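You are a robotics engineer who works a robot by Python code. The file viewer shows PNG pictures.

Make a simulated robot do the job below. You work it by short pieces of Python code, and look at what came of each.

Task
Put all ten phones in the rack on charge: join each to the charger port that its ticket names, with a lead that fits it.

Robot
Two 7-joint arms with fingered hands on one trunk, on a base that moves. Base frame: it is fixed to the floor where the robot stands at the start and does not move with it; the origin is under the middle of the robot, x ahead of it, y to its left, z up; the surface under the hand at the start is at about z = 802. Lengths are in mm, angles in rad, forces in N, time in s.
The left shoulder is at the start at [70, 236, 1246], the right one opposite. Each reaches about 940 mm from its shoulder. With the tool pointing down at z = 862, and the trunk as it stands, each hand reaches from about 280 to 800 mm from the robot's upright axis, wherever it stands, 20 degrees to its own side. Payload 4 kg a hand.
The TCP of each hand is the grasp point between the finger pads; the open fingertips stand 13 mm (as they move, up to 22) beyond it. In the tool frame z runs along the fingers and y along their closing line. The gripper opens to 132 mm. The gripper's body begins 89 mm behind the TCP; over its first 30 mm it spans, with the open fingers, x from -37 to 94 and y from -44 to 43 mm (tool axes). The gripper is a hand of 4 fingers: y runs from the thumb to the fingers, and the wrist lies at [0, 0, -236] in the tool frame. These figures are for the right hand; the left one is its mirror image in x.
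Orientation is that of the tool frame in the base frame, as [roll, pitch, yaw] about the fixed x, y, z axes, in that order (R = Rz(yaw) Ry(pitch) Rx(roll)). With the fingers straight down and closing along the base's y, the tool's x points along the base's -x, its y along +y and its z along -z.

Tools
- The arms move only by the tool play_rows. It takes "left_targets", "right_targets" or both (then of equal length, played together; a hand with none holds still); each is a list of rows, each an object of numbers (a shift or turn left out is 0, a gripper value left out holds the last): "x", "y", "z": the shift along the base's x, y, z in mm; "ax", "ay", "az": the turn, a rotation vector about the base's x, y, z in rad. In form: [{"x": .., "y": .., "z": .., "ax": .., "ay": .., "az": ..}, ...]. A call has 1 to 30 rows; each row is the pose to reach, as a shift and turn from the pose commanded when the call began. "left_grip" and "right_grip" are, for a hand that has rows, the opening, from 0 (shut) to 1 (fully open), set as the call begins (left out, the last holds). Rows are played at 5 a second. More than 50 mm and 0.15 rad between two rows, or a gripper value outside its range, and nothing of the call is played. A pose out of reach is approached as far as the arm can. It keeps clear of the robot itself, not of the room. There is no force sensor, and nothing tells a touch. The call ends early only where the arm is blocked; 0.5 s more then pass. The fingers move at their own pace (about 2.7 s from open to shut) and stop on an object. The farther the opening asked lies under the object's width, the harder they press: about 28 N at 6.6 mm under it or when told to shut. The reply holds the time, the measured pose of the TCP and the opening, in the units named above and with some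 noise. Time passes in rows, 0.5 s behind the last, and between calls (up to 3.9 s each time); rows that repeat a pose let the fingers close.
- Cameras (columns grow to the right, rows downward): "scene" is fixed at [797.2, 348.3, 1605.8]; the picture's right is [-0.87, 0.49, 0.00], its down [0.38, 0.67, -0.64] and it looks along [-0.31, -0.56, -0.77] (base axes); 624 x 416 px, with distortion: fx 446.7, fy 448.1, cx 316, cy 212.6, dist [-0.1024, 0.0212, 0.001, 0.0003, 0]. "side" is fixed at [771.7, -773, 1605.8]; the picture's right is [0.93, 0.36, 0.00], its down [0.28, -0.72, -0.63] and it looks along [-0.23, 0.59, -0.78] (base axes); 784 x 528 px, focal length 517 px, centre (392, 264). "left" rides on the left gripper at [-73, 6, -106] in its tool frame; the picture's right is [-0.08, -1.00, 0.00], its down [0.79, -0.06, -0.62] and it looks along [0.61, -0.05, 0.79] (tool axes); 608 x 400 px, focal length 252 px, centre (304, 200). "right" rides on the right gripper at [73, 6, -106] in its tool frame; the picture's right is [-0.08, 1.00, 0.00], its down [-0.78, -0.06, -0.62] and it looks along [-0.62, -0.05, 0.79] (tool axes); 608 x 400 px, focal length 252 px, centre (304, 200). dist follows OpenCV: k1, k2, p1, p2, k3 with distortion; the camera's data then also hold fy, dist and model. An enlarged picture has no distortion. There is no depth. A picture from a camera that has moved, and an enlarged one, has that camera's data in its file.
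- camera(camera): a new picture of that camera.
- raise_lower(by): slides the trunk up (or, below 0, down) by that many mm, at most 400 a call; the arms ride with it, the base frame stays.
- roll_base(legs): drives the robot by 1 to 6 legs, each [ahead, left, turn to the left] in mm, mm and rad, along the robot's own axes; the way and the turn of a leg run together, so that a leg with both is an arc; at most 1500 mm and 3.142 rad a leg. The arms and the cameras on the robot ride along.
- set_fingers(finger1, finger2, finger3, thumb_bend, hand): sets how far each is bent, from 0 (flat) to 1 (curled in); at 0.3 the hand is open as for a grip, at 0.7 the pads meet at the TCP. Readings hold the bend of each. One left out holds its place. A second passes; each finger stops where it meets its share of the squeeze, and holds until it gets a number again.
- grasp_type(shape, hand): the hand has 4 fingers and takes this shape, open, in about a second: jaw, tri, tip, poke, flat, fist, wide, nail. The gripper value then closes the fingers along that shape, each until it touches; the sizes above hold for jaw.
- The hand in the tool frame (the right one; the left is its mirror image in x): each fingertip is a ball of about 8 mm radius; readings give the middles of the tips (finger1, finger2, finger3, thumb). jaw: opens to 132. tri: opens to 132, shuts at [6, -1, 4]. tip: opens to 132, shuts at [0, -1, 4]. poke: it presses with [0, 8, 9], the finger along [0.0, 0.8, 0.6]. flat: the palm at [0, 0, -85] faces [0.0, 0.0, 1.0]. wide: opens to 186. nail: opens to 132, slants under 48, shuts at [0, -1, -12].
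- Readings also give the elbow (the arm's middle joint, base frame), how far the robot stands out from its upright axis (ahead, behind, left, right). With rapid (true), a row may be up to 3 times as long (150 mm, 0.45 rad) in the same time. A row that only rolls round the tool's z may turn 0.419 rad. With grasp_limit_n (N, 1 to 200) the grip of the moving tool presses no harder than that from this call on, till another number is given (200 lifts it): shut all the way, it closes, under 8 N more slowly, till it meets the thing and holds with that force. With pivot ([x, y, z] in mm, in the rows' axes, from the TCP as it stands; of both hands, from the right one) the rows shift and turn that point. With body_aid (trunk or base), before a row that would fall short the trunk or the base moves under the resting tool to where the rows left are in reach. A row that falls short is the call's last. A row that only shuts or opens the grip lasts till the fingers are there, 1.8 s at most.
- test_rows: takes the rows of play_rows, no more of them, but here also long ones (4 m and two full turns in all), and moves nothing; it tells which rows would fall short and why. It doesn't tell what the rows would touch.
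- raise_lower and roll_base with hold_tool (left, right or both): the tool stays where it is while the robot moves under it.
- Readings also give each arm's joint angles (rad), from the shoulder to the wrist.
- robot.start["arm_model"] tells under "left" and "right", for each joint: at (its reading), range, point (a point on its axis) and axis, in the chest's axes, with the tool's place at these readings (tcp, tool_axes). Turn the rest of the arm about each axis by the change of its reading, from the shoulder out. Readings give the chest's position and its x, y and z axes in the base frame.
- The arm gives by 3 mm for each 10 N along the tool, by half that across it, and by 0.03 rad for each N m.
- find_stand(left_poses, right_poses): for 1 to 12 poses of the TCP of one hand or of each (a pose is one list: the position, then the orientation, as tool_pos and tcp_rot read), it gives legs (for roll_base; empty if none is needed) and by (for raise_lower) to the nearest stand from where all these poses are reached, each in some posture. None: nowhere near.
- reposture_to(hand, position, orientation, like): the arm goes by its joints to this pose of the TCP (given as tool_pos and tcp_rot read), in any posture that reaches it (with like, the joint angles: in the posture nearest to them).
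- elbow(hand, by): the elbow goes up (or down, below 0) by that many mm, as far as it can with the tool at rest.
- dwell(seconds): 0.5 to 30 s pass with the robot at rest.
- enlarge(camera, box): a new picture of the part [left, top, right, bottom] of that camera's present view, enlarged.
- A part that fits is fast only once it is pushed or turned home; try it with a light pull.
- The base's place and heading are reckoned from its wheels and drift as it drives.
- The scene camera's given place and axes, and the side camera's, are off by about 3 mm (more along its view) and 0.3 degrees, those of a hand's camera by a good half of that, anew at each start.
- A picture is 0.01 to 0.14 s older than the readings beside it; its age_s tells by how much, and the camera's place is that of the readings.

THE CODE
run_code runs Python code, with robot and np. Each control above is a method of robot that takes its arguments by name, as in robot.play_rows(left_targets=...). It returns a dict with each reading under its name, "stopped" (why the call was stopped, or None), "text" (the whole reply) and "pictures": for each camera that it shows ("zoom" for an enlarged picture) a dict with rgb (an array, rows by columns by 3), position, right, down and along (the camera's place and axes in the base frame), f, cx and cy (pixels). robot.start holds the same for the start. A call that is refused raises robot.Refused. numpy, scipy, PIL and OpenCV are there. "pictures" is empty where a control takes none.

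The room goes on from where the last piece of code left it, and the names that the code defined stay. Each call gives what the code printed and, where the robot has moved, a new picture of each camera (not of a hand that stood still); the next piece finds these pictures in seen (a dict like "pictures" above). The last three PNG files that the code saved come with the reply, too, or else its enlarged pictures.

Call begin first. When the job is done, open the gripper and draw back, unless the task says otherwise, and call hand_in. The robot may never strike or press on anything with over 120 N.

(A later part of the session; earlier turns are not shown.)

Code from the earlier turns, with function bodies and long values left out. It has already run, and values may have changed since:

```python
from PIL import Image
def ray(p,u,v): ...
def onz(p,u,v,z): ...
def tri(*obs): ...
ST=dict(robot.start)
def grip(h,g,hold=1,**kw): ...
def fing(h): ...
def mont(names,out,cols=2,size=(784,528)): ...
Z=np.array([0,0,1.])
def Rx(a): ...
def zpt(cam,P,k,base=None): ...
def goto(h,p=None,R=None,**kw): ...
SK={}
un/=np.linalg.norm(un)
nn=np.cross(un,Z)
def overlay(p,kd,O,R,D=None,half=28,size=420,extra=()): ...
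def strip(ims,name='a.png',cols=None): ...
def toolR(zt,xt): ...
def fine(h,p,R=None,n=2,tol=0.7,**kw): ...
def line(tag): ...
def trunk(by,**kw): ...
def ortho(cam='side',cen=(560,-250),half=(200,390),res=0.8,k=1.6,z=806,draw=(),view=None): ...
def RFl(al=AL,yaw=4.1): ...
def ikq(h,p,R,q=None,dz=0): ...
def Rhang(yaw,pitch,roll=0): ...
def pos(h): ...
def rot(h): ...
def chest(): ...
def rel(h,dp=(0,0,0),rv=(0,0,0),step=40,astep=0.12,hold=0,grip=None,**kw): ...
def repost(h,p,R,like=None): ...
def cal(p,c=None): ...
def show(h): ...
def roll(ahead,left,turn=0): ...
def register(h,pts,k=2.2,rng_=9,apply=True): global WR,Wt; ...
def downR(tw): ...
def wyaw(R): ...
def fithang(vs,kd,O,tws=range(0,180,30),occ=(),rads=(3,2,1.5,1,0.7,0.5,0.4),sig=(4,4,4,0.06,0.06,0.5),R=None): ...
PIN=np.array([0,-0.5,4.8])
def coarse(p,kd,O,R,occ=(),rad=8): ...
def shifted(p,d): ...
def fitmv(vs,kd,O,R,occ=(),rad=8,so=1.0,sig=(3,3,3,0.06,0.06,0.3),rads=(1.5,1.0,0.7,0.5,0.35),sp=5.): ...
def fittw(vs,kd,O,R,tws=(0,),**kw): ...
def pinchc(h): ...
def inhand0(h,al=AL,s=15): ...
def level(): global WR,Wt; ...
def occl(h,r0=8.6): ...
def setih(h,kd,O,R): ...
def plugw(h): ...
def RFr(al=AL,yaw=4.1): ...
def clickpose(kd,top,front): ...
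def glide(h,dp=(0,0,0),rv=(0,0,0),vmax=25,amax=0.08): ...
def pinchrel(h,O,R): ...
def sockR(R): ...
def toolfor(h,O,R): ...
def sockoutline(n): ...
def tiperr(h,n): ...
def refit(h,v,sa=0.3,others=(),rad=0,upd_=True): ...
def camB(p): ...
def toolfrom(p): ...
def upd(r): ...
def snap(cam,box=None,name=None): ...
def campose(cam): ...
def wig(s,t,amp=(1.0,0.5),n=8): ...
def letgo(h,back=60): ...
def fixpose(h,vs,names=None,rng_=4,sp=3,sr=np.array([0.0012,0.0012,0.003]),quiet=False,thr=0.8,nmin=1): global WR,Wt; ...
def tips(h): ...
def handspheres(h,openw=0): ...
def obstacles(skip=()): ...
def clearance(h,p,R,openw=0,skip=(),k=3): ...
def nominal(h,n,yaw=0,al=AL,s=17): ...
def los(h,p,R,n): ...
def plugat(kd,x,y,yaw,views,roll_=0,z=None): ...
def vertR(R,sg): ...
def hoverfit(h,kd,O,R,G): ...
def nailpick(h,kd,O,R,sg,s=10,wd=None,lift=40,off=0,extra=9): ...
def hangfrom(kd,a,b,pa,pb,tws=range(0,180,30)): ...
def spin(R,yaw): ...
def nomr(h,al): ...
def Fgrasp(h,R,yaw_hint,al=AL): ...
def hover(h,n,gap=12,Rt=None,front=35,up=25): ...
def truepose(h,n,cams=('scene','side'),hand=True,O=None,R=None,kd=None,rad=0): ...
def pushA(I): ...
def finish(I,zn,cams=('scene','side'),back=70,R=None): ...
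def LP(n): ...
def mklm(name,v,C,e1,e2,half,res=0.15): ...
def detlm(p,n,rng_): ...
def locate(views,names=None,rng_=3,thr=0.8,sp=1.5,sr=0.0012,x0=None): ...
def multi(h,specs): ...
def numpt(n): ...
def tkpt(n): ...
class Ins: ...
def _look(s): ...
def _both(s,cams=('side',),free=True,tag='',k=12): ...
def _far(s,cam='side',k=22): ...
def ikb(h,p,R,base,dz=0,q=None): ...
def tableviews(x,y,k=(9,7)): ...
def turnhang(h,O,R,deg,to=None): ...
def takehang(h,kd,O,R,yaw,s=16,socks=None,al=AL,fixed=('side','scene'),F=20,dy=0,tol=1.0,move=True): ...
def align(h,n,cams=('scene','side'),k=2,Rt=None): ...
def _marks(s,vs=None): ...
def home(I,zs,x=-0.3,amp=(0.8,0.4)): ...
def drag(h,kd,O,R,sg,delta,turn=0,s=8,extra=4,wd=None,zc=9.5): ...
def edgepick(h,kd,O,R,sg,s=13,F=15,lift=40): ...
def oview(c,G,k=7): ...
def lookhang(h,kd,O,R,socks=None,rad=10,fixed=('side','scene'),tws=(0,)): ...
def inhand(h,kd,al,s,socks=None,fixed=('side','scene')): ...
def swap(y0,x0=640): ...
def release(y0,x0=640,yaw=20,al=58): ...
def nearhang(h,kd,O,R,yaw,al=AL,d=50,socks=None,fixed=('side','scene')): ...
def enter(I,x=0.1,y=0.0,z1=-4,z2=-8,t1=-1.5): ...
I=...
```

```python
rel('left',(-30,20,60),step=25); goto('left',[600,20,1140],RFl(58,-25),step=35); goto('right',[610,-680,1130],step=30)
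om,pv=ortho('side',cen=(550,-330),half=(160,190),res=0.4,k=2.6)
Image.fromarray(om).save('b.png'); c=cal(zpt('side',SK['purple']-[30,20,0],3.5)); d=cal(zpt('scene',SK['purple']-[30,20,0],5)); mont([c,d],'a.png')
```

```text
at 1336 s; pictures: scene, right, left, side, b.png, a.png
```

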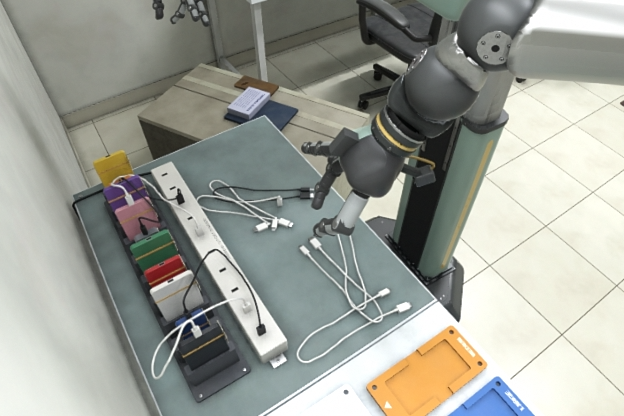

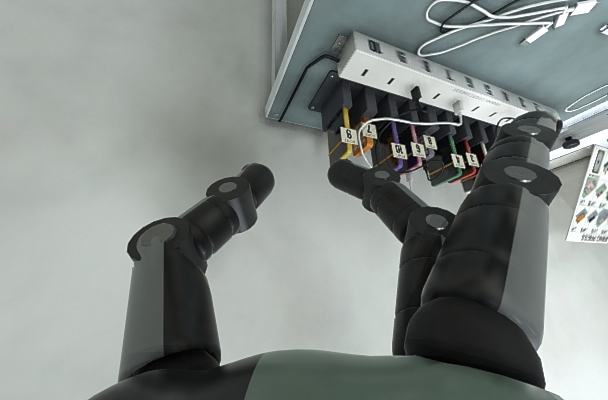

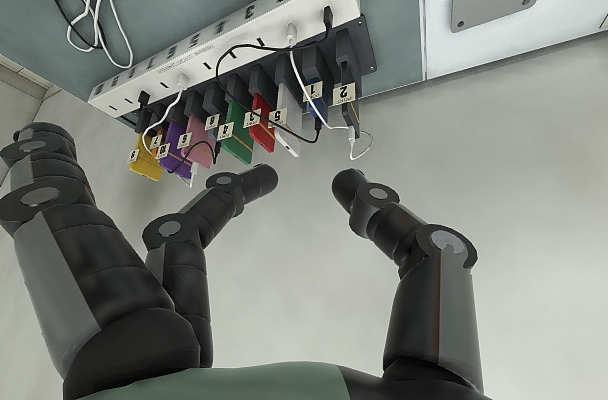

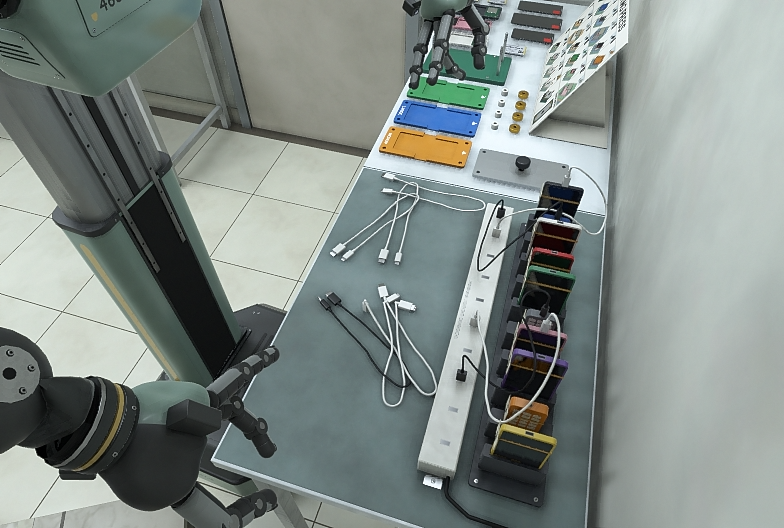

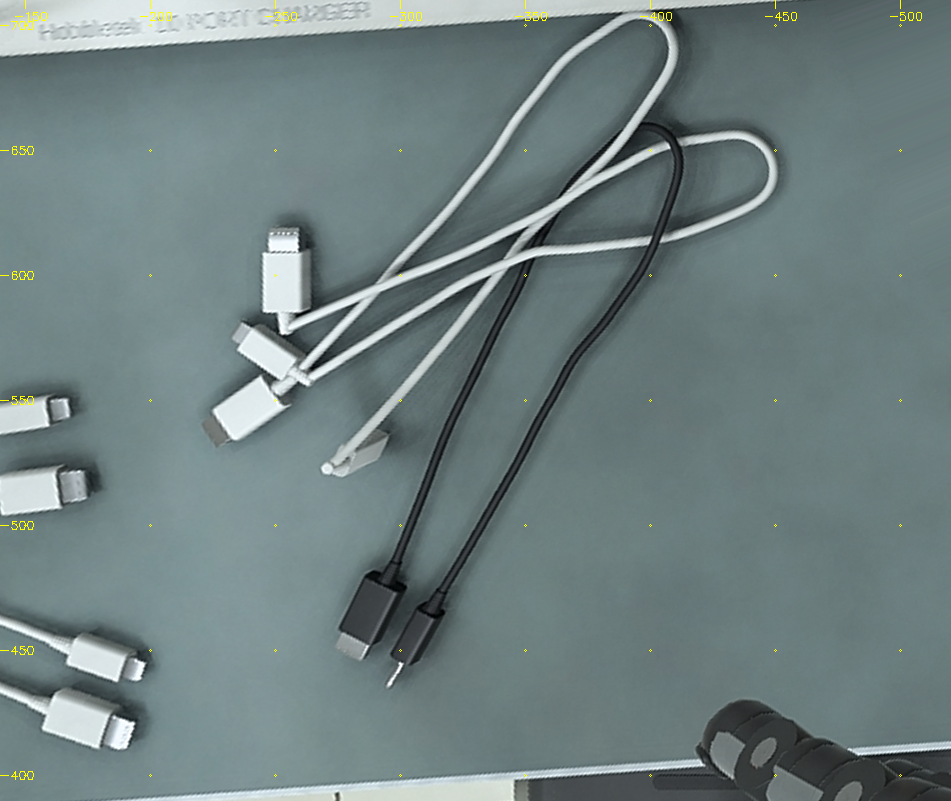

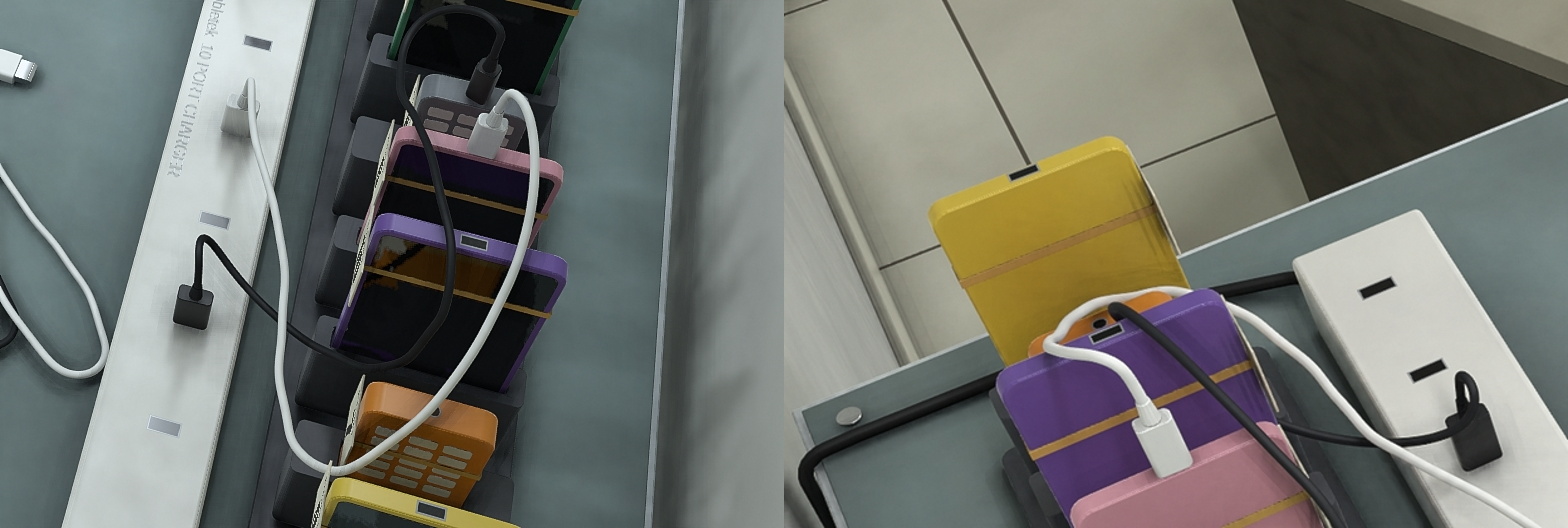

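```python
goto('right',[720,-420,1060],RFr(58,4.1),step=35)
vs=multi('right',[(SK['purple']-[30,20,30],2.2),(SK[9],2.5)]); fixpose('right',vs[1:],rng_=6); f=cal(vs[0])
mont([f,c],'a.png',size=(912,600))
```

```text
fixpose [-0.15 -0.32 -0.18] [-0.  0.  0.] 0.0 ['orange', 'yellow']
at 1345 s; pictures: scene, right, side, a.png
```

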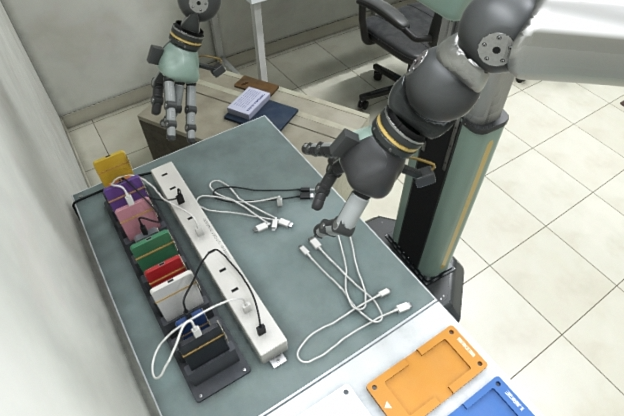

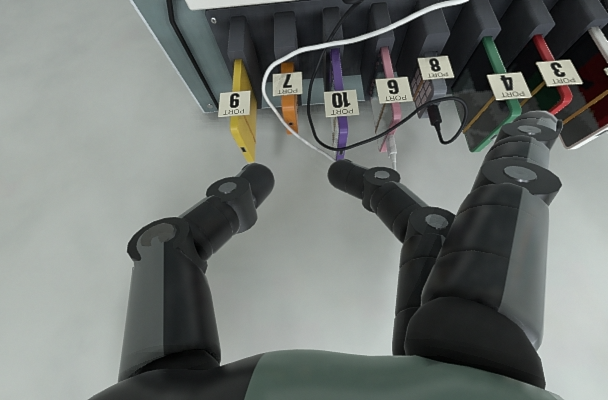

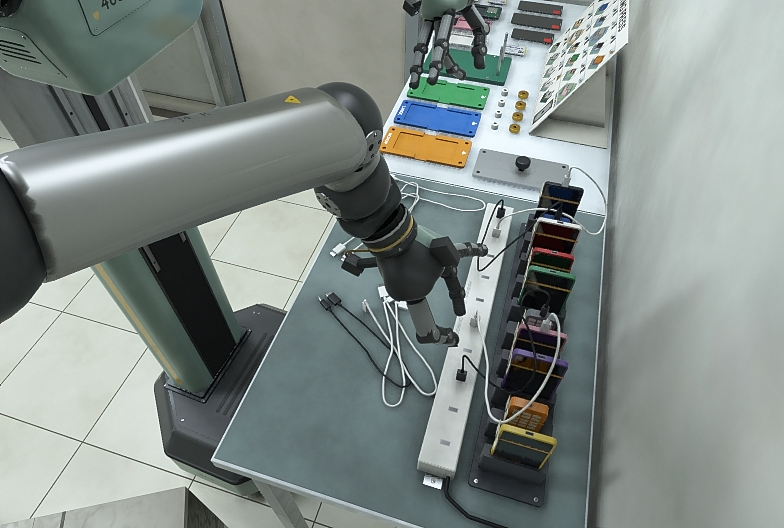

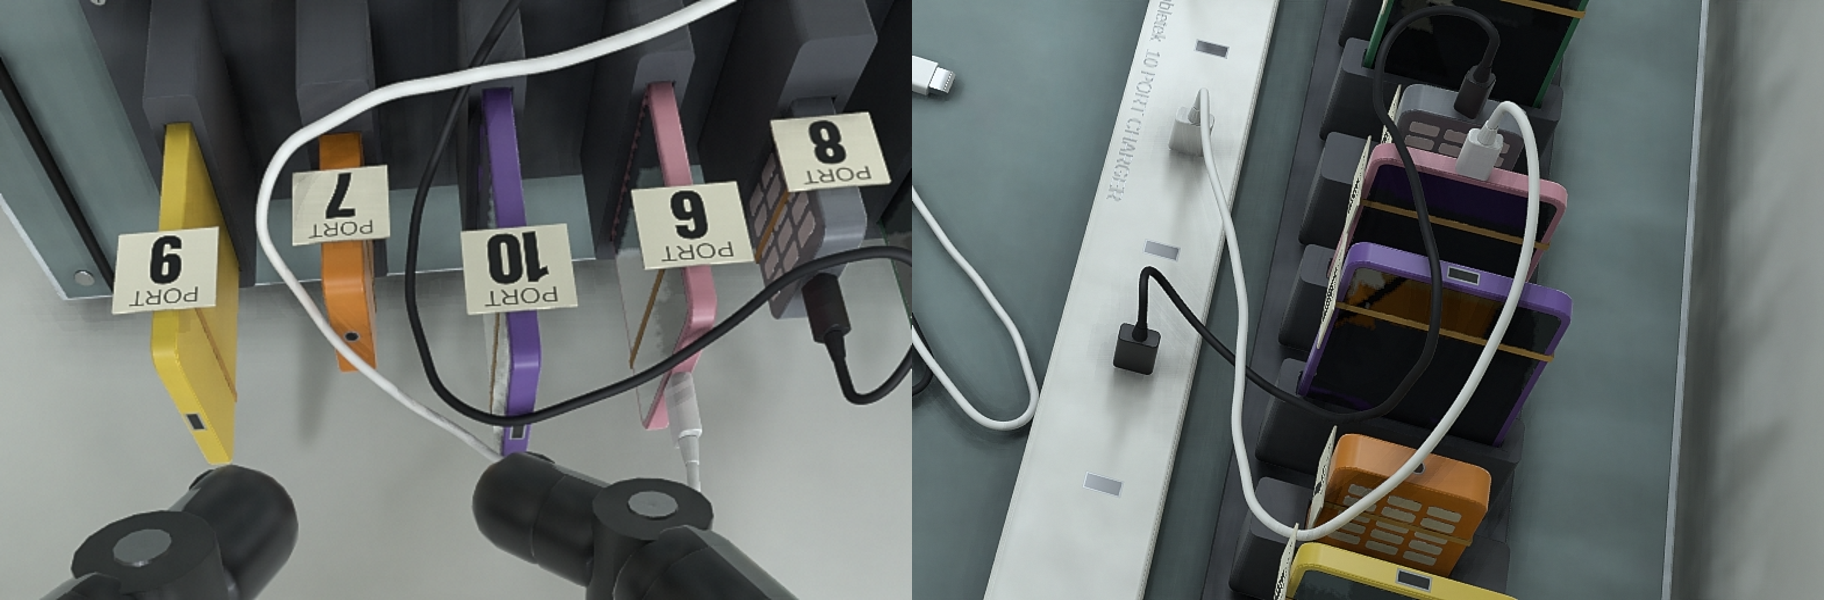

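```python
def cord3d(p,up,q,uq,sp=(1,1),sq=(1,1)):
    uq=np.array(uq,float)*sq; t=np.linspace(0,len(uq)-1,400); dq=np.c_[np.interp(t,range(len(uq)),uq[:,0]),np.interp(t,range(len(uq)),uq[:,1])]
    out=[]
    for u in np.array(up,float)*sp:
        o,d=ray(p,*u); c_=[]
        for w in dq:
            o2,d2=ray(q,*w); n=np.cross(d,d2); c_.append((o2-o)@n/np.linalg.norm(n))
        c_=np.array(c_); js=np.where(c_[1:]*c_[:-1]<=0)[0]
        out.append([tri((p,*u),(q,*dq[j]))[0].round().tolist() for j in js])
    return out
s1=(608/912,400/600); s2=(784/912,528/600)
W_s=[(1205,140),(1230,230),(1243,300),(1238,420),(1250,500),(1275,530),(1305,535),(1350,515),(1410,470),(1470,395),(1515,300),(1532,230),(1535,160)]
B_s=[(1150,270),(1200,325),(1260,385),(1330,414),(1385,412),(1420,370),(1437,290),(1425,215),(1395,140),(1378,90)]
W_s=[(u-912,v) for u,v in W_s]; B_s=[(u-912,v) for u,v in B_s]
for r_ in cord3d(f,[(640,42),(520,68),(400,90),(300,135),(262,210),(285,280),(335,343),(400,395),(480,445)],c,W_s,s1,s2): print('w',r_)
for r_ in cord3d(f,[(470,80),(430,170),(410,280),(430,370),(500,420),(600,395),(700,345),(800,275)],c,B_s,s1,s2): print('b',r_)
```

```text
w [[762.0, -345.0, 897.0], [879.0, -290.0, 740.0]]
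w [[775.0, -375.0, 890.0], [858.0, -353.0, 782.0]]
w [[783.0, -410.0, 887.0], [833.0, -407.0, 825.0]]
w [[794.0, -441.0, 891.0], [810.0, -442.0, 873.0]]
w [[792.0, -452.0, 923.0], [812.0, -455.0, 902.0]]
w [[781.0, -443.0, 958.0], [827.0, -449.0, 918.0]]
w [[775.0, -430.0, 982.0], [841.0, -434.0, 933.0]]
w [[766.0, -415.0, 1005.0], [851.0, -412.0, 948.0]]
w [[752.0, -400.0, 1026.0], [857.0, -385.0, 966.0]]
b [[761.0, -393.0, 911.0], [794.0, -387.0, 869.0]]
b [[807.0, -400.0, 893.0]]
b [[829.0, -407.0, 918.0]]
b [[836.0, -402.0, 949.0]]
b [[832.0, -381.0, 971.0]]
b [[821.0, -351.0, 970.0]]
b [[808.0, -323.0, 962.0]]
b [[800.0, -293.0, 945.0]]
at 1345 s; pictures: none, as the robot has not moved
```

```python
Rv=toolR(-Z,-un); C0=SK['purple']-29.5*un+[0,0,0]; C0[2]=932; C0=C0+3*nn
print(C0,clearance('right',C0-Rv@PIN,Rv,openw=48,k=5),ikq('right',C0-Rv@PIN,Rv))
grip('right',48/132,hold=4,grasp_limit_n=200)
r=goto('right',[800,-420,1075],Rv,step=25,astep=0.12); r=fine('right',C0+[0,0,75]-Rv@PIN,Rv,step=15)
r=fine('right',C0-Rv@PIN,Rv,step=8); show('right')
a=snap('right',[154,60,454,258]); grip('right',0.0,hold=9,grasp_limit_n=5); fing('right'); b=snap('right',[154,60,454,258]); mont([a,b],'a.png',size=(760,500))
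```

```text
[ 845.24 -403.31  932.  ] [(6.4, 'f2', 'orange_tk'), (6.5, 'f2', 'purple_tk'), (13.6, 'f2', 'orange'), (16.6, 'thumb', 'purple'), (16.7, 'thumb', 'orange')] (array([ 1.38, -0.15, -2.57,  0.33, -0.72,  0.89, -0.6 ]), np.float64(98.8), 0.0, array([ 528., -444., 1333.]))
SHORT right [  3.09  -1.46 -59.61] 0.009 [ 1.49 -0.15 -2.56  0.35 -0.99  0.85 -0.82]
right pos [ 841.6 -401.9  996.4] z [-0.    0.01 -1.  ] x [ 0.07 -1.   -0.01] w 46.7 q [ 1.49 -0.15 -2.56  0.35 -0.99  0.85 -0.82] elb [ 537. -449. 1368.] t 1361.4
right tip w 0.2 bend [0.15, 0.7, 0.22, 0.7] tips [[22.9, 88.0, 0.1], [0.0, 6.8, 5.2], [-22.8, 82.7, 2.0], [0.6, -6.3, 3.8]] t 1365.7
at 1367 s; pictures: scene, right, side, a.png
```

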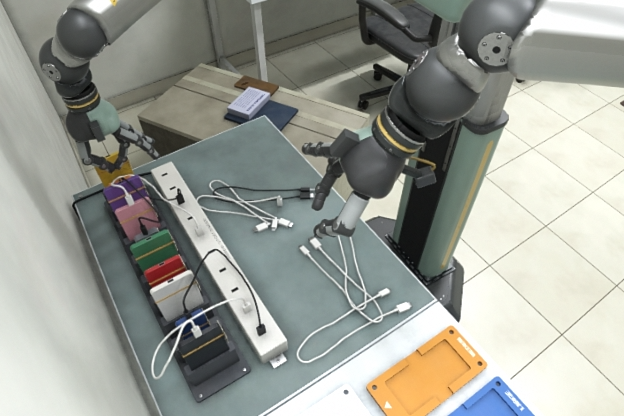

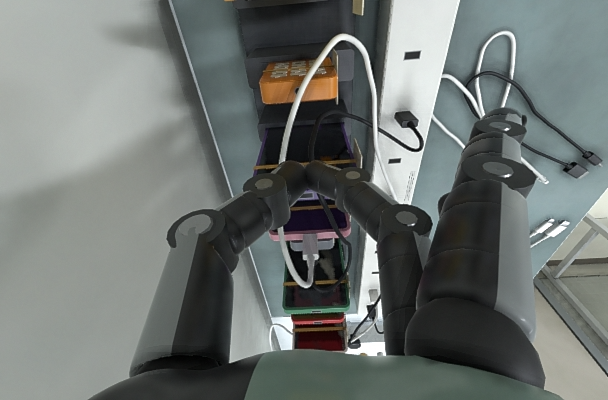

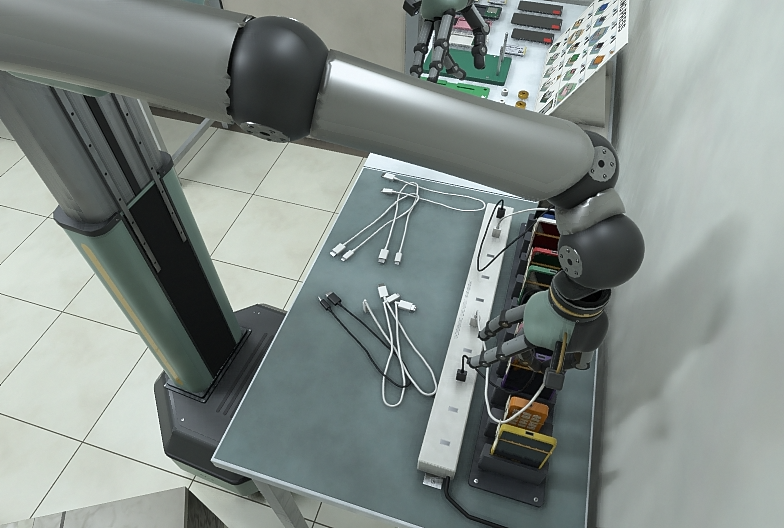

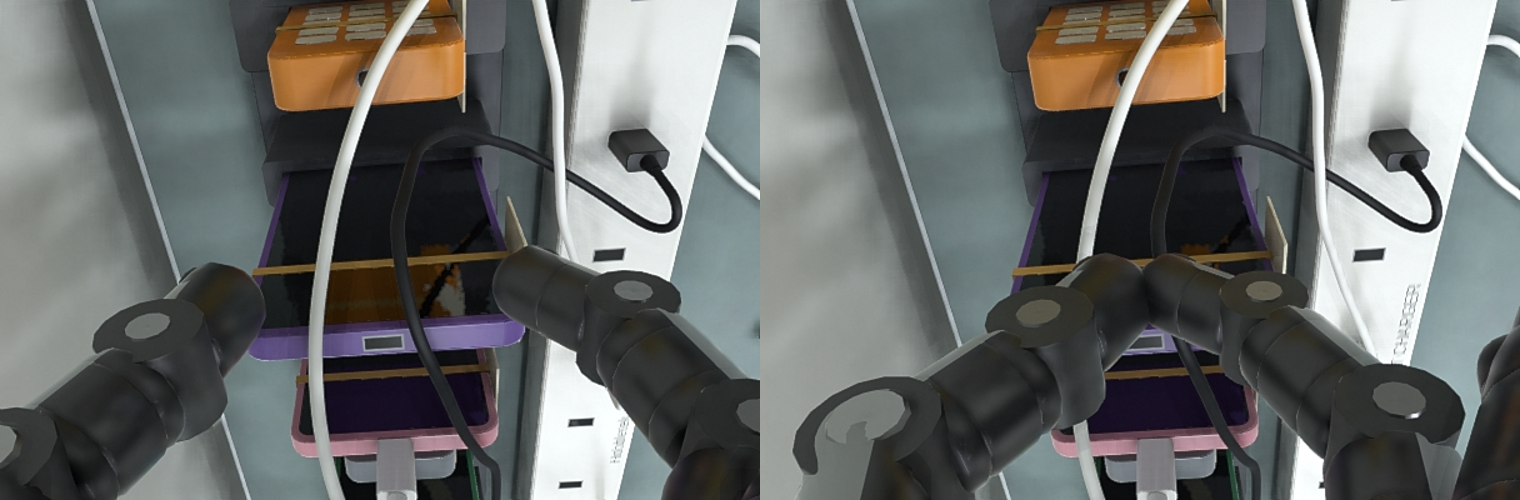

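```python
grip('right',48/132,hold=4,grasp_limit_n=200)
rel('right',(-40,0,110),step=20); show('right')
trunk(-100); show('right')
print(ikq('right',C0-Rv@PIN,Rv))
r=fine('right',C0+[0,0,70]-Rv@PIN,Rv,step=15)
vs=multi('right',[(SK['orange'],2.0),(SK[9],2.5)]); fixpose('right',vs,rng_=6); level()
r=fine('right',C0+[0,0,60]-Rv@PIN,Rv,step=15)
if r['ok']: r=fine('right',C0-Rv@PIN,Rv,step=8)
show('right')
a=snap('right',[154,60,454,258]); 
if r['ok']: grip('right',0.0,hold=9,grasp_limit_n=5)
fing('right'); b=snap('right',[154,60,454,258]); mont([a,b],'a.png',size=(760,500))
```

```text
right pos [ 801.  -403.8 1106.8] z [ 0.    0.01 -1.  ] x [ 0.07 -1.   -0.  ] w 47.4 q [ 1.77  0.16 -2.07  0.96 -1.28  0.42 -0.83] elb [ 543. -546. 1471.] t 1375.5
right pos [ 799.3 -405.2 1006.2] z [-0.    0.01 -1.  ] x [ 0.07 -1.   -0.01] w 47.4 q [ 1.77  0.15 -2.07  0.95 -1.28  0.43 -0.83] elb [ 541. -538. 1374.] t 1377.7
(array([ 1.56, -0.15, -2.57,  0.39, -1.02,  0.88, -0.83]), np.float64(3.6), 0.0, array([ 539., -443., 1292.]))
fixpose [-0.11  0.19  0.3 ] [0.  0.1 1.2] 0.06 ['purple', 7, 9, 9] 
right pos [ 844.5 -403.9  937.3] z [-0. -0. -1.] x [ 0.07 -1.    0.  ] w 47.4 q [ 1.56 -0.15 -2.55  0.39 -1.05  0.86 -0.85] elb [ 540. -453. 1294.] t 1387.7
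right tip w 0.3 bend [0.22, 0.7, 0.22, 0.7] tips [[23.4, 83.1, 0.9], [0.3, 8.6, 5.6], [-22.3, 82.2, 0.6], [-0.2, -7.2, 6.0]] t 1392.5
at 1393 s; pictures: scene, right, left, side, a.png
```

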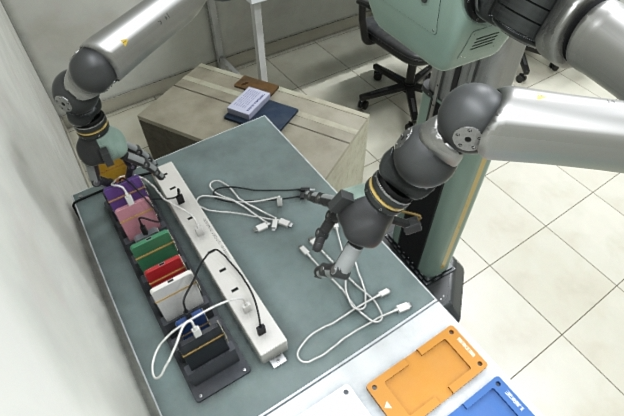

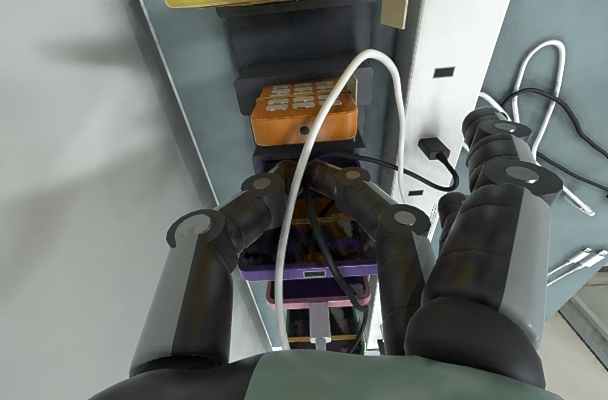

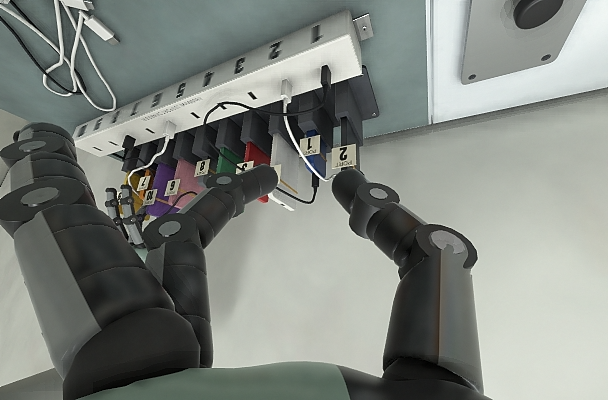

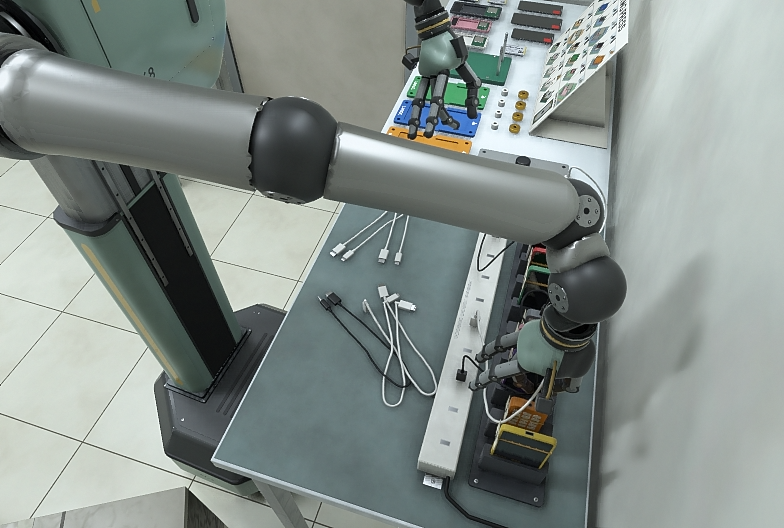

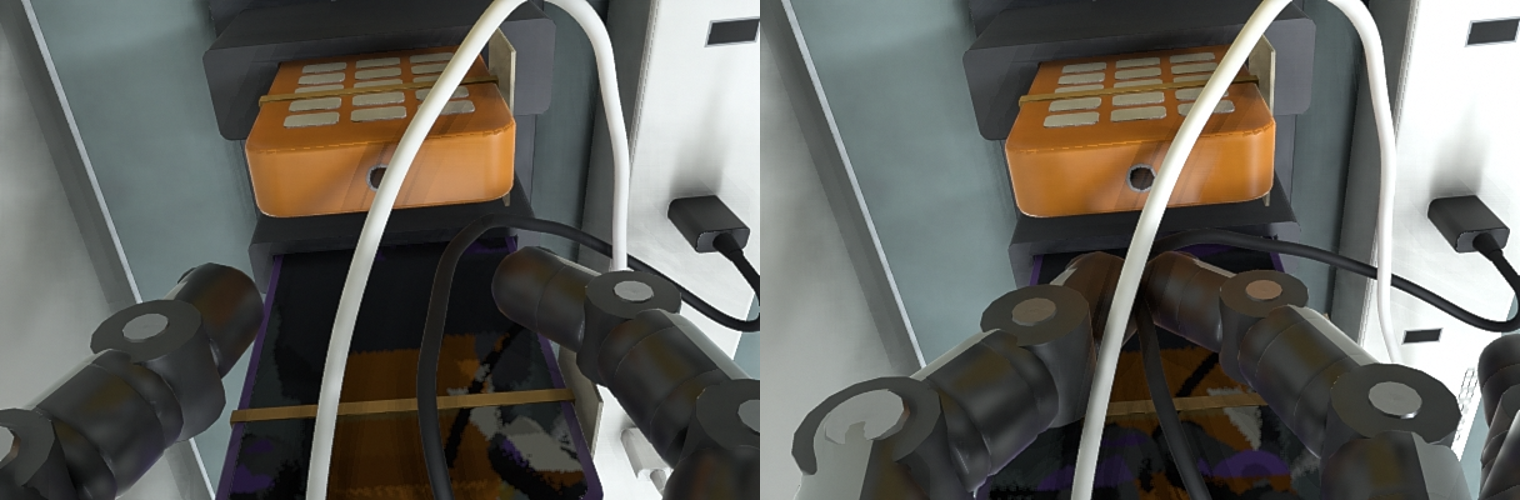

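```python
rel('right',np.array([0,0,38])-12*nn,step=6); a=snap('right')
rel('right',-62*nn,step=7); b=snap('right')
rel('right',np.array([0,0,-30])-5*nn,step=6); c=snap('right'); mont([a,b,c],'a.png',cols=3,size=(608,400))
```

```text
at 1407 s; pictures: scene, right, side, a.png
```

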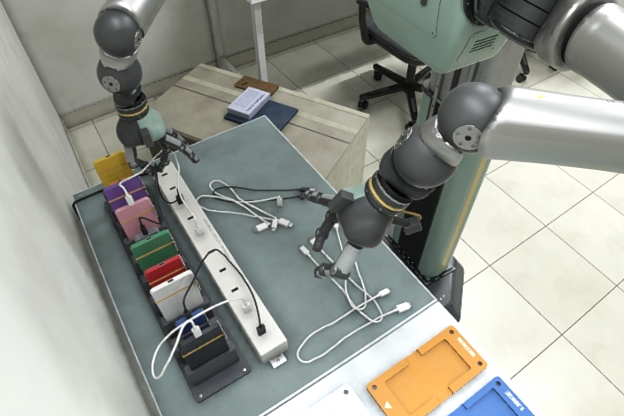

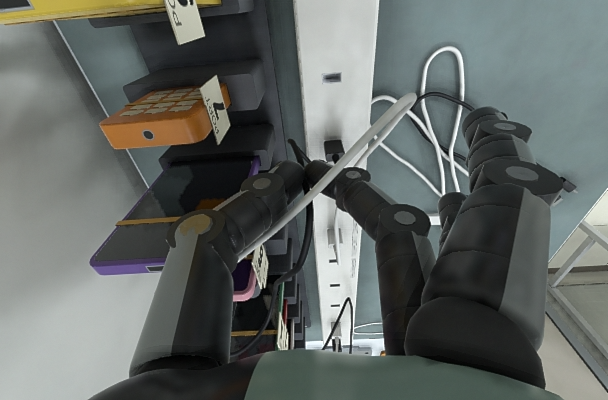

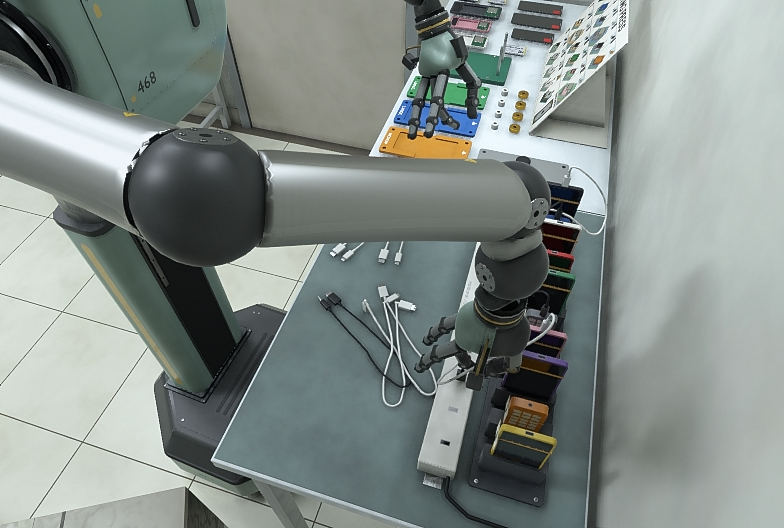

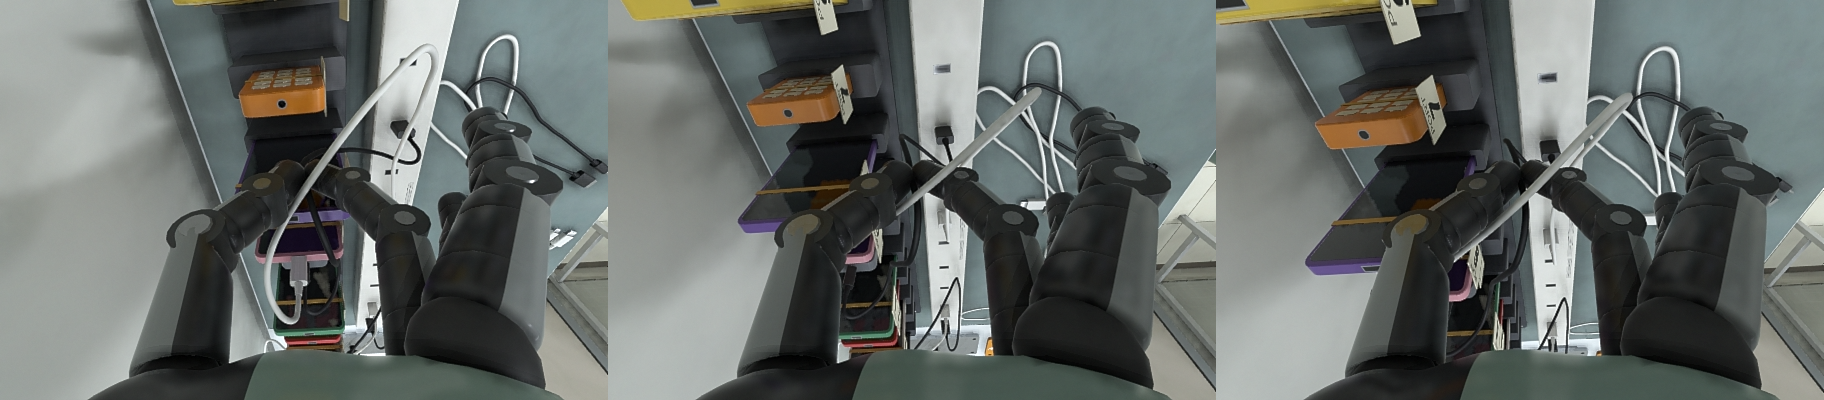

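```python
rel('right',np.array([0,0,6])-30*nn,step=6); rel('right',45*un,step=7)
grip('right',0.25,hold=6,grasp_limit_n=200); rel('right',np.array([0,0,90])-10*nn,step=12)
goto('right',[640,-600,1060],RFr(58,20),step=30)
c=cal(zpt('side',SK['purple']-[50,0,20],3.0)); d=cal(zpt('scene',SK['purple']-[50,0,20],4)); mont([c,d],'a.png')
```

```text
at 1424 s; pictures: scene, right, side, a.png
```

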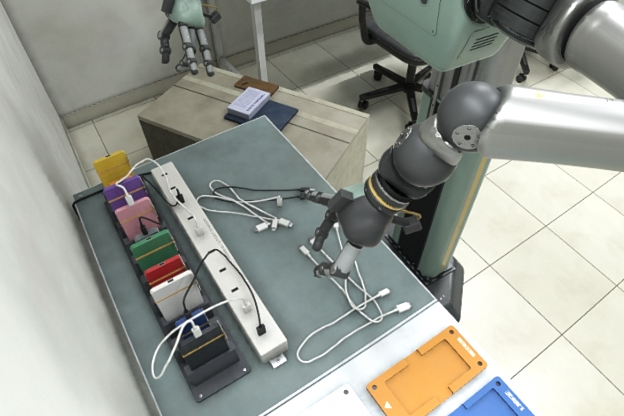

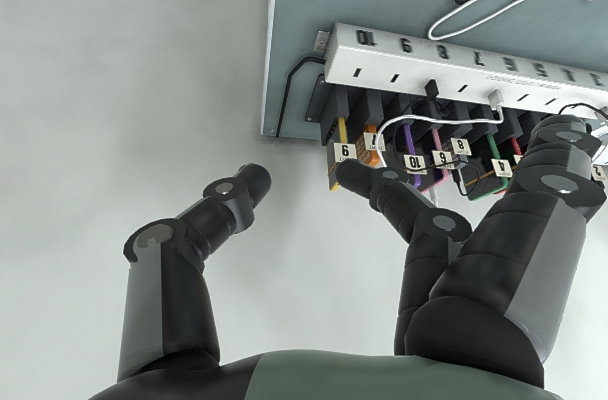

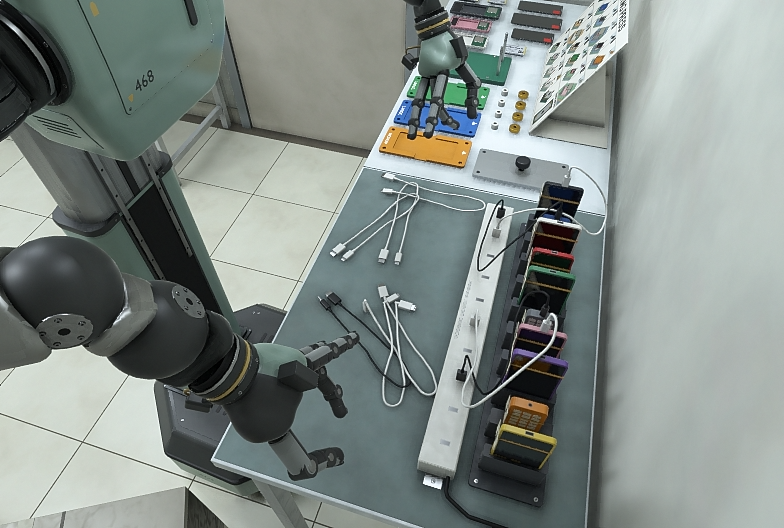

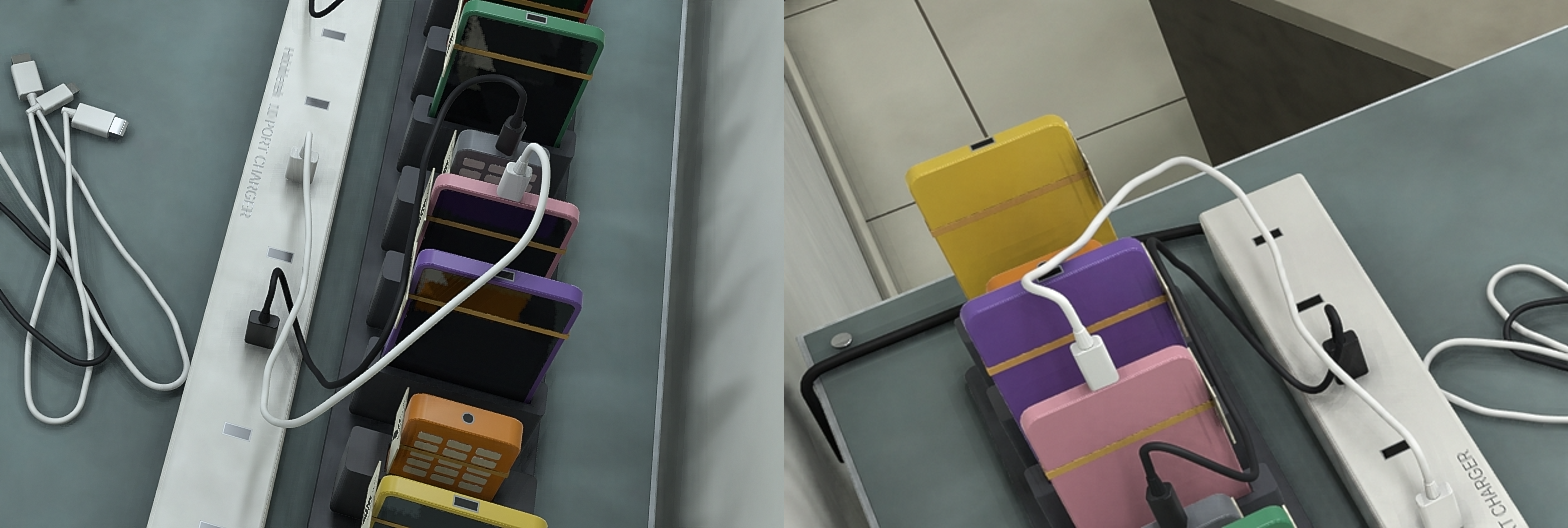

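```python
trunk(100); level()
tv=tableviews(455,-300,k=(9,9)); O,R=plugat('P',448,-302,154,tv[:1]); Oa,Ra=plugat('A',451,-283,157,tv[:1])
Rg=vertR(R,1); print(ikq('right',O+[20,-10,0],Rg))
r=goto('right',[520,-380,1000],Rg,step=30,astep=0.13); r=goto('right',[O[0]+25,O[1]-10,900],Rg,step=25); show('right')
v=cal(zpt('right',O,3)); O,R=plugat('P',O[0],O[1],154,[v]); strip([overlay(v,'P',O,R,half=60),overlay(tv[0],'P',O,R,half=60)])
```

```text
P [ 447.74 -303.28  806.28] yaw 153.2 [(112, 0.33)]
A [ 453.04 -282.78  805.43] yaw 157.0 [(126, 0.36)]
(array([ 0.95,  0.29, -1.8 ,  1.62, -1.17, -0.61,  1.74]), np.float64(0.0), 0.3, array([ 472., -584., 1215.]))
right pos [ 472.1 -309.8  901.5] z [ 0.  0. -1.] x [-0.89  0.45  0.  ] w 33.0 q [ 1.33  0.23 -2.03  1.9  -1.14 -0.38  2.1 ] elb [ 534. -572. 1331.] t 1438.5
P [ 449.59 -302.77  807.41] yaw 150.8 [(126, 0.61)]
at 1439 s; pictures: scene, right, left, side, a.png
```

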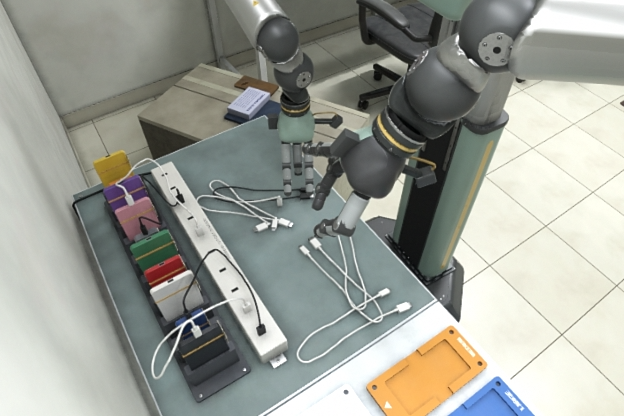

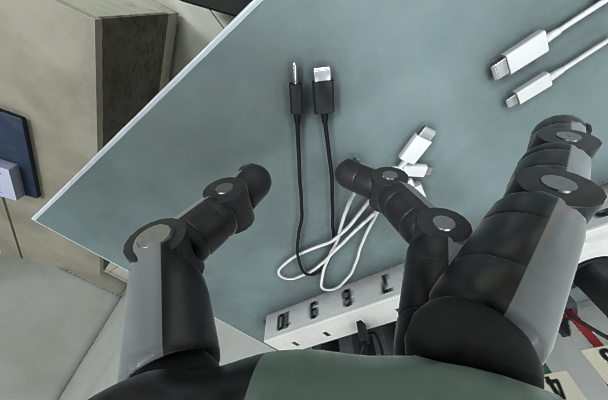

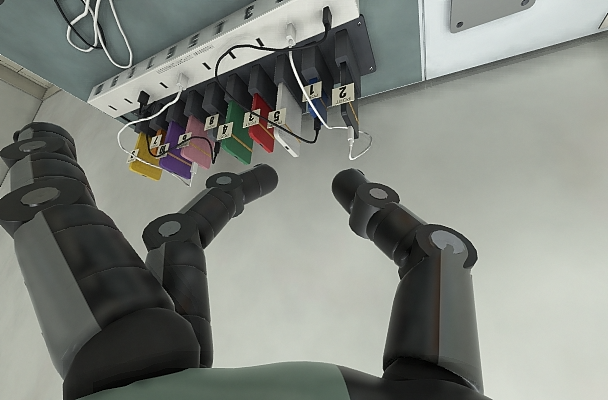

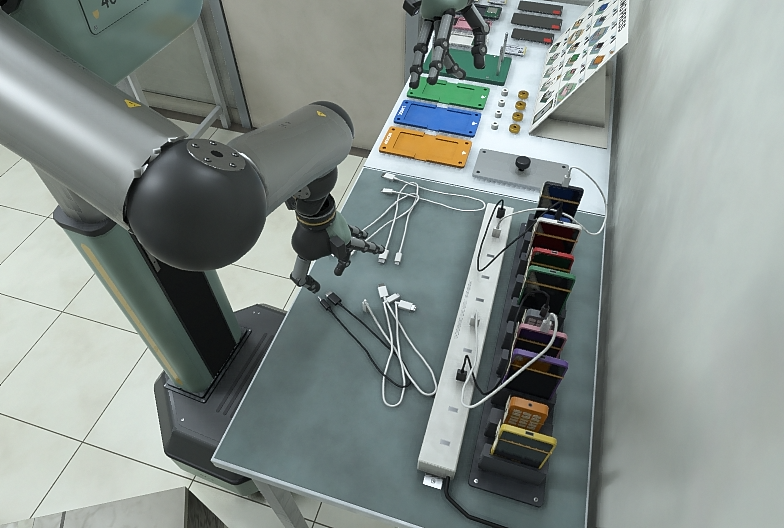

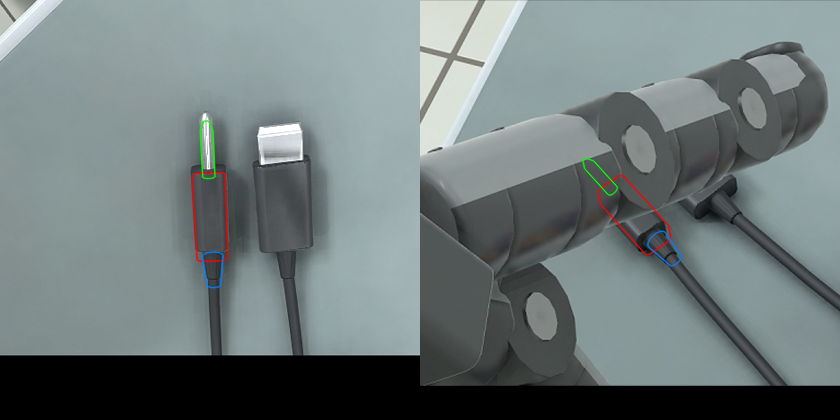

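```python
O=O+2*R[:,0]
o=drag('right','P',O,R,1,delta=np.array([-8,-56,0.]),turn=12,s=29,wd=5,extra=2.5,zc=9.0); print(o)
```

```text
hover fit [ 447.48 -303.08  807.41] moved [-0.4 -1.3  0. ] yaw 150.6 [(121, 0.79)]
 down err [ 0.16 -1.75  0.3 ]
 width 0.0
(array([ 437.07, -364.64,  807.41]), array([[-0.95, -0.3 , -0.  ],
       [ 0.3 , -0.95, -0.01],
       [ 0.  , -0.01,  1.  ]]))
at 1465 s; pictures: scene, right, side, a.png
```

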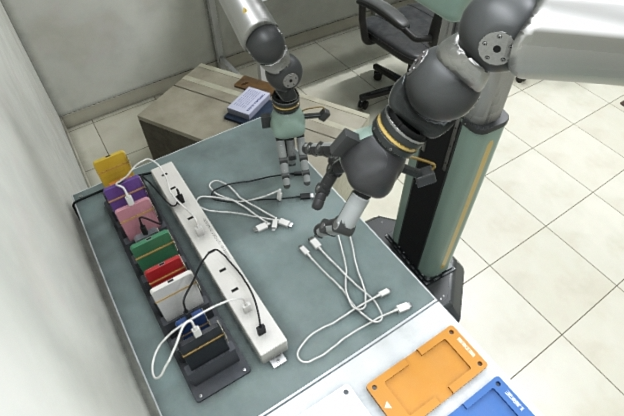

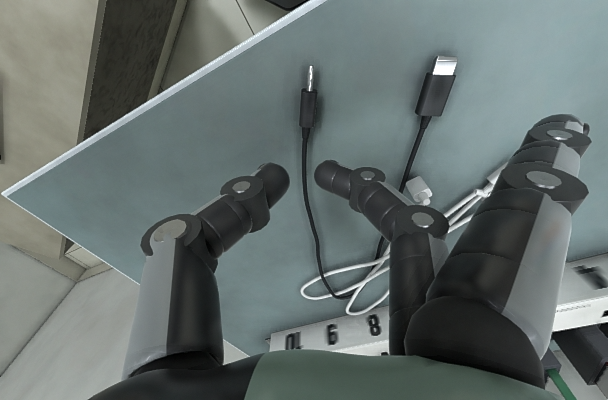

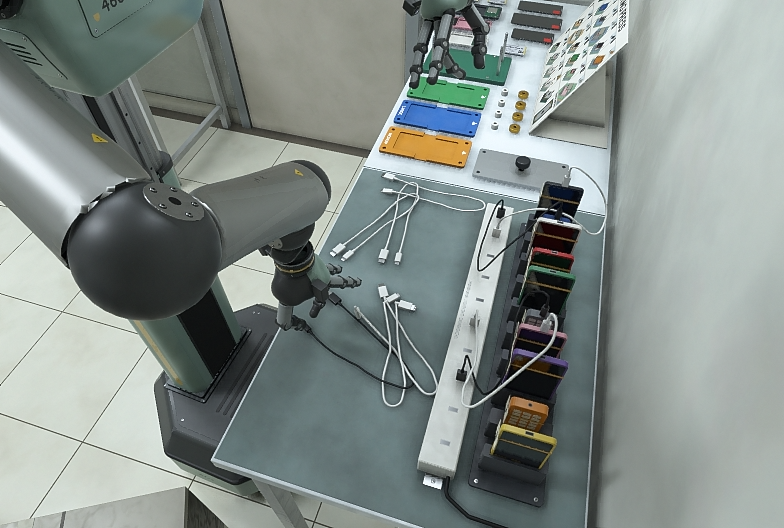

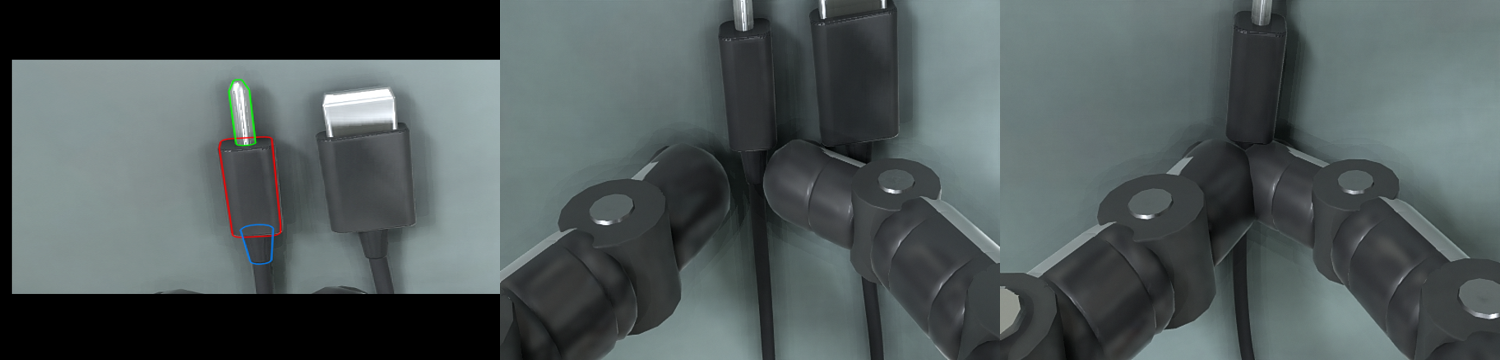

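```python
upd(robot.grasp_type(shape='tip',hand='left')); grip('left',0.3,hold=3,grasp_limit_n=200)
v=cal(snap('right')); P0=onz(v,310,91,807); P1=onz(v,307,127,807); yw=np.degrees(np.arctan2(*(P0-P1)[[1,0]])); print(P0,yw)
O,R=plugat('P',P0[0],P0[1],yw,[cal(zpt('right',P0,3.5))])
o2=nailpick('right','P',O,R,1,s=11)
if o2 is not None and ST['right_width']>4:
    glide('right',np.array([520,-385,990])-pos('right'),vmax=28); glide('right',np.array([640,-420,1130])-pos('right'),Z*0.5,vmax=25)
fing('right')
a=zpt('side',[590,-360,830],3.2); b=zpt('scene',[590,-360,830],3.2); mont([a,b],'b.png')
```

```text
[ 436.85 -359.55  807.  ] 153.73217321850217
P [ 436.3  -360.06  807.08] yaw 153.4 [(122, 0.75)]
 hover fit [ 435.43 -359.52  807.08] moved [-0.9  0.5  0. ] yaw 153.4 [(107, 0.68)]
 down err [ 2.03  0.21 -1.6 ]
 width 7.5
 width 7.5
right nail w 7.6 bend [0.21, 0.74, 0.2, 0.9] tips [[23.4, 82.6, 0.6], [-0.5, 9.8, -11.7], [-22.5, 84.5, 1.8], [0.0, -13.9, -13.2]] t 1488.3
at 1488 s; pictures: scene, right, left, side, a.png, b.png
```

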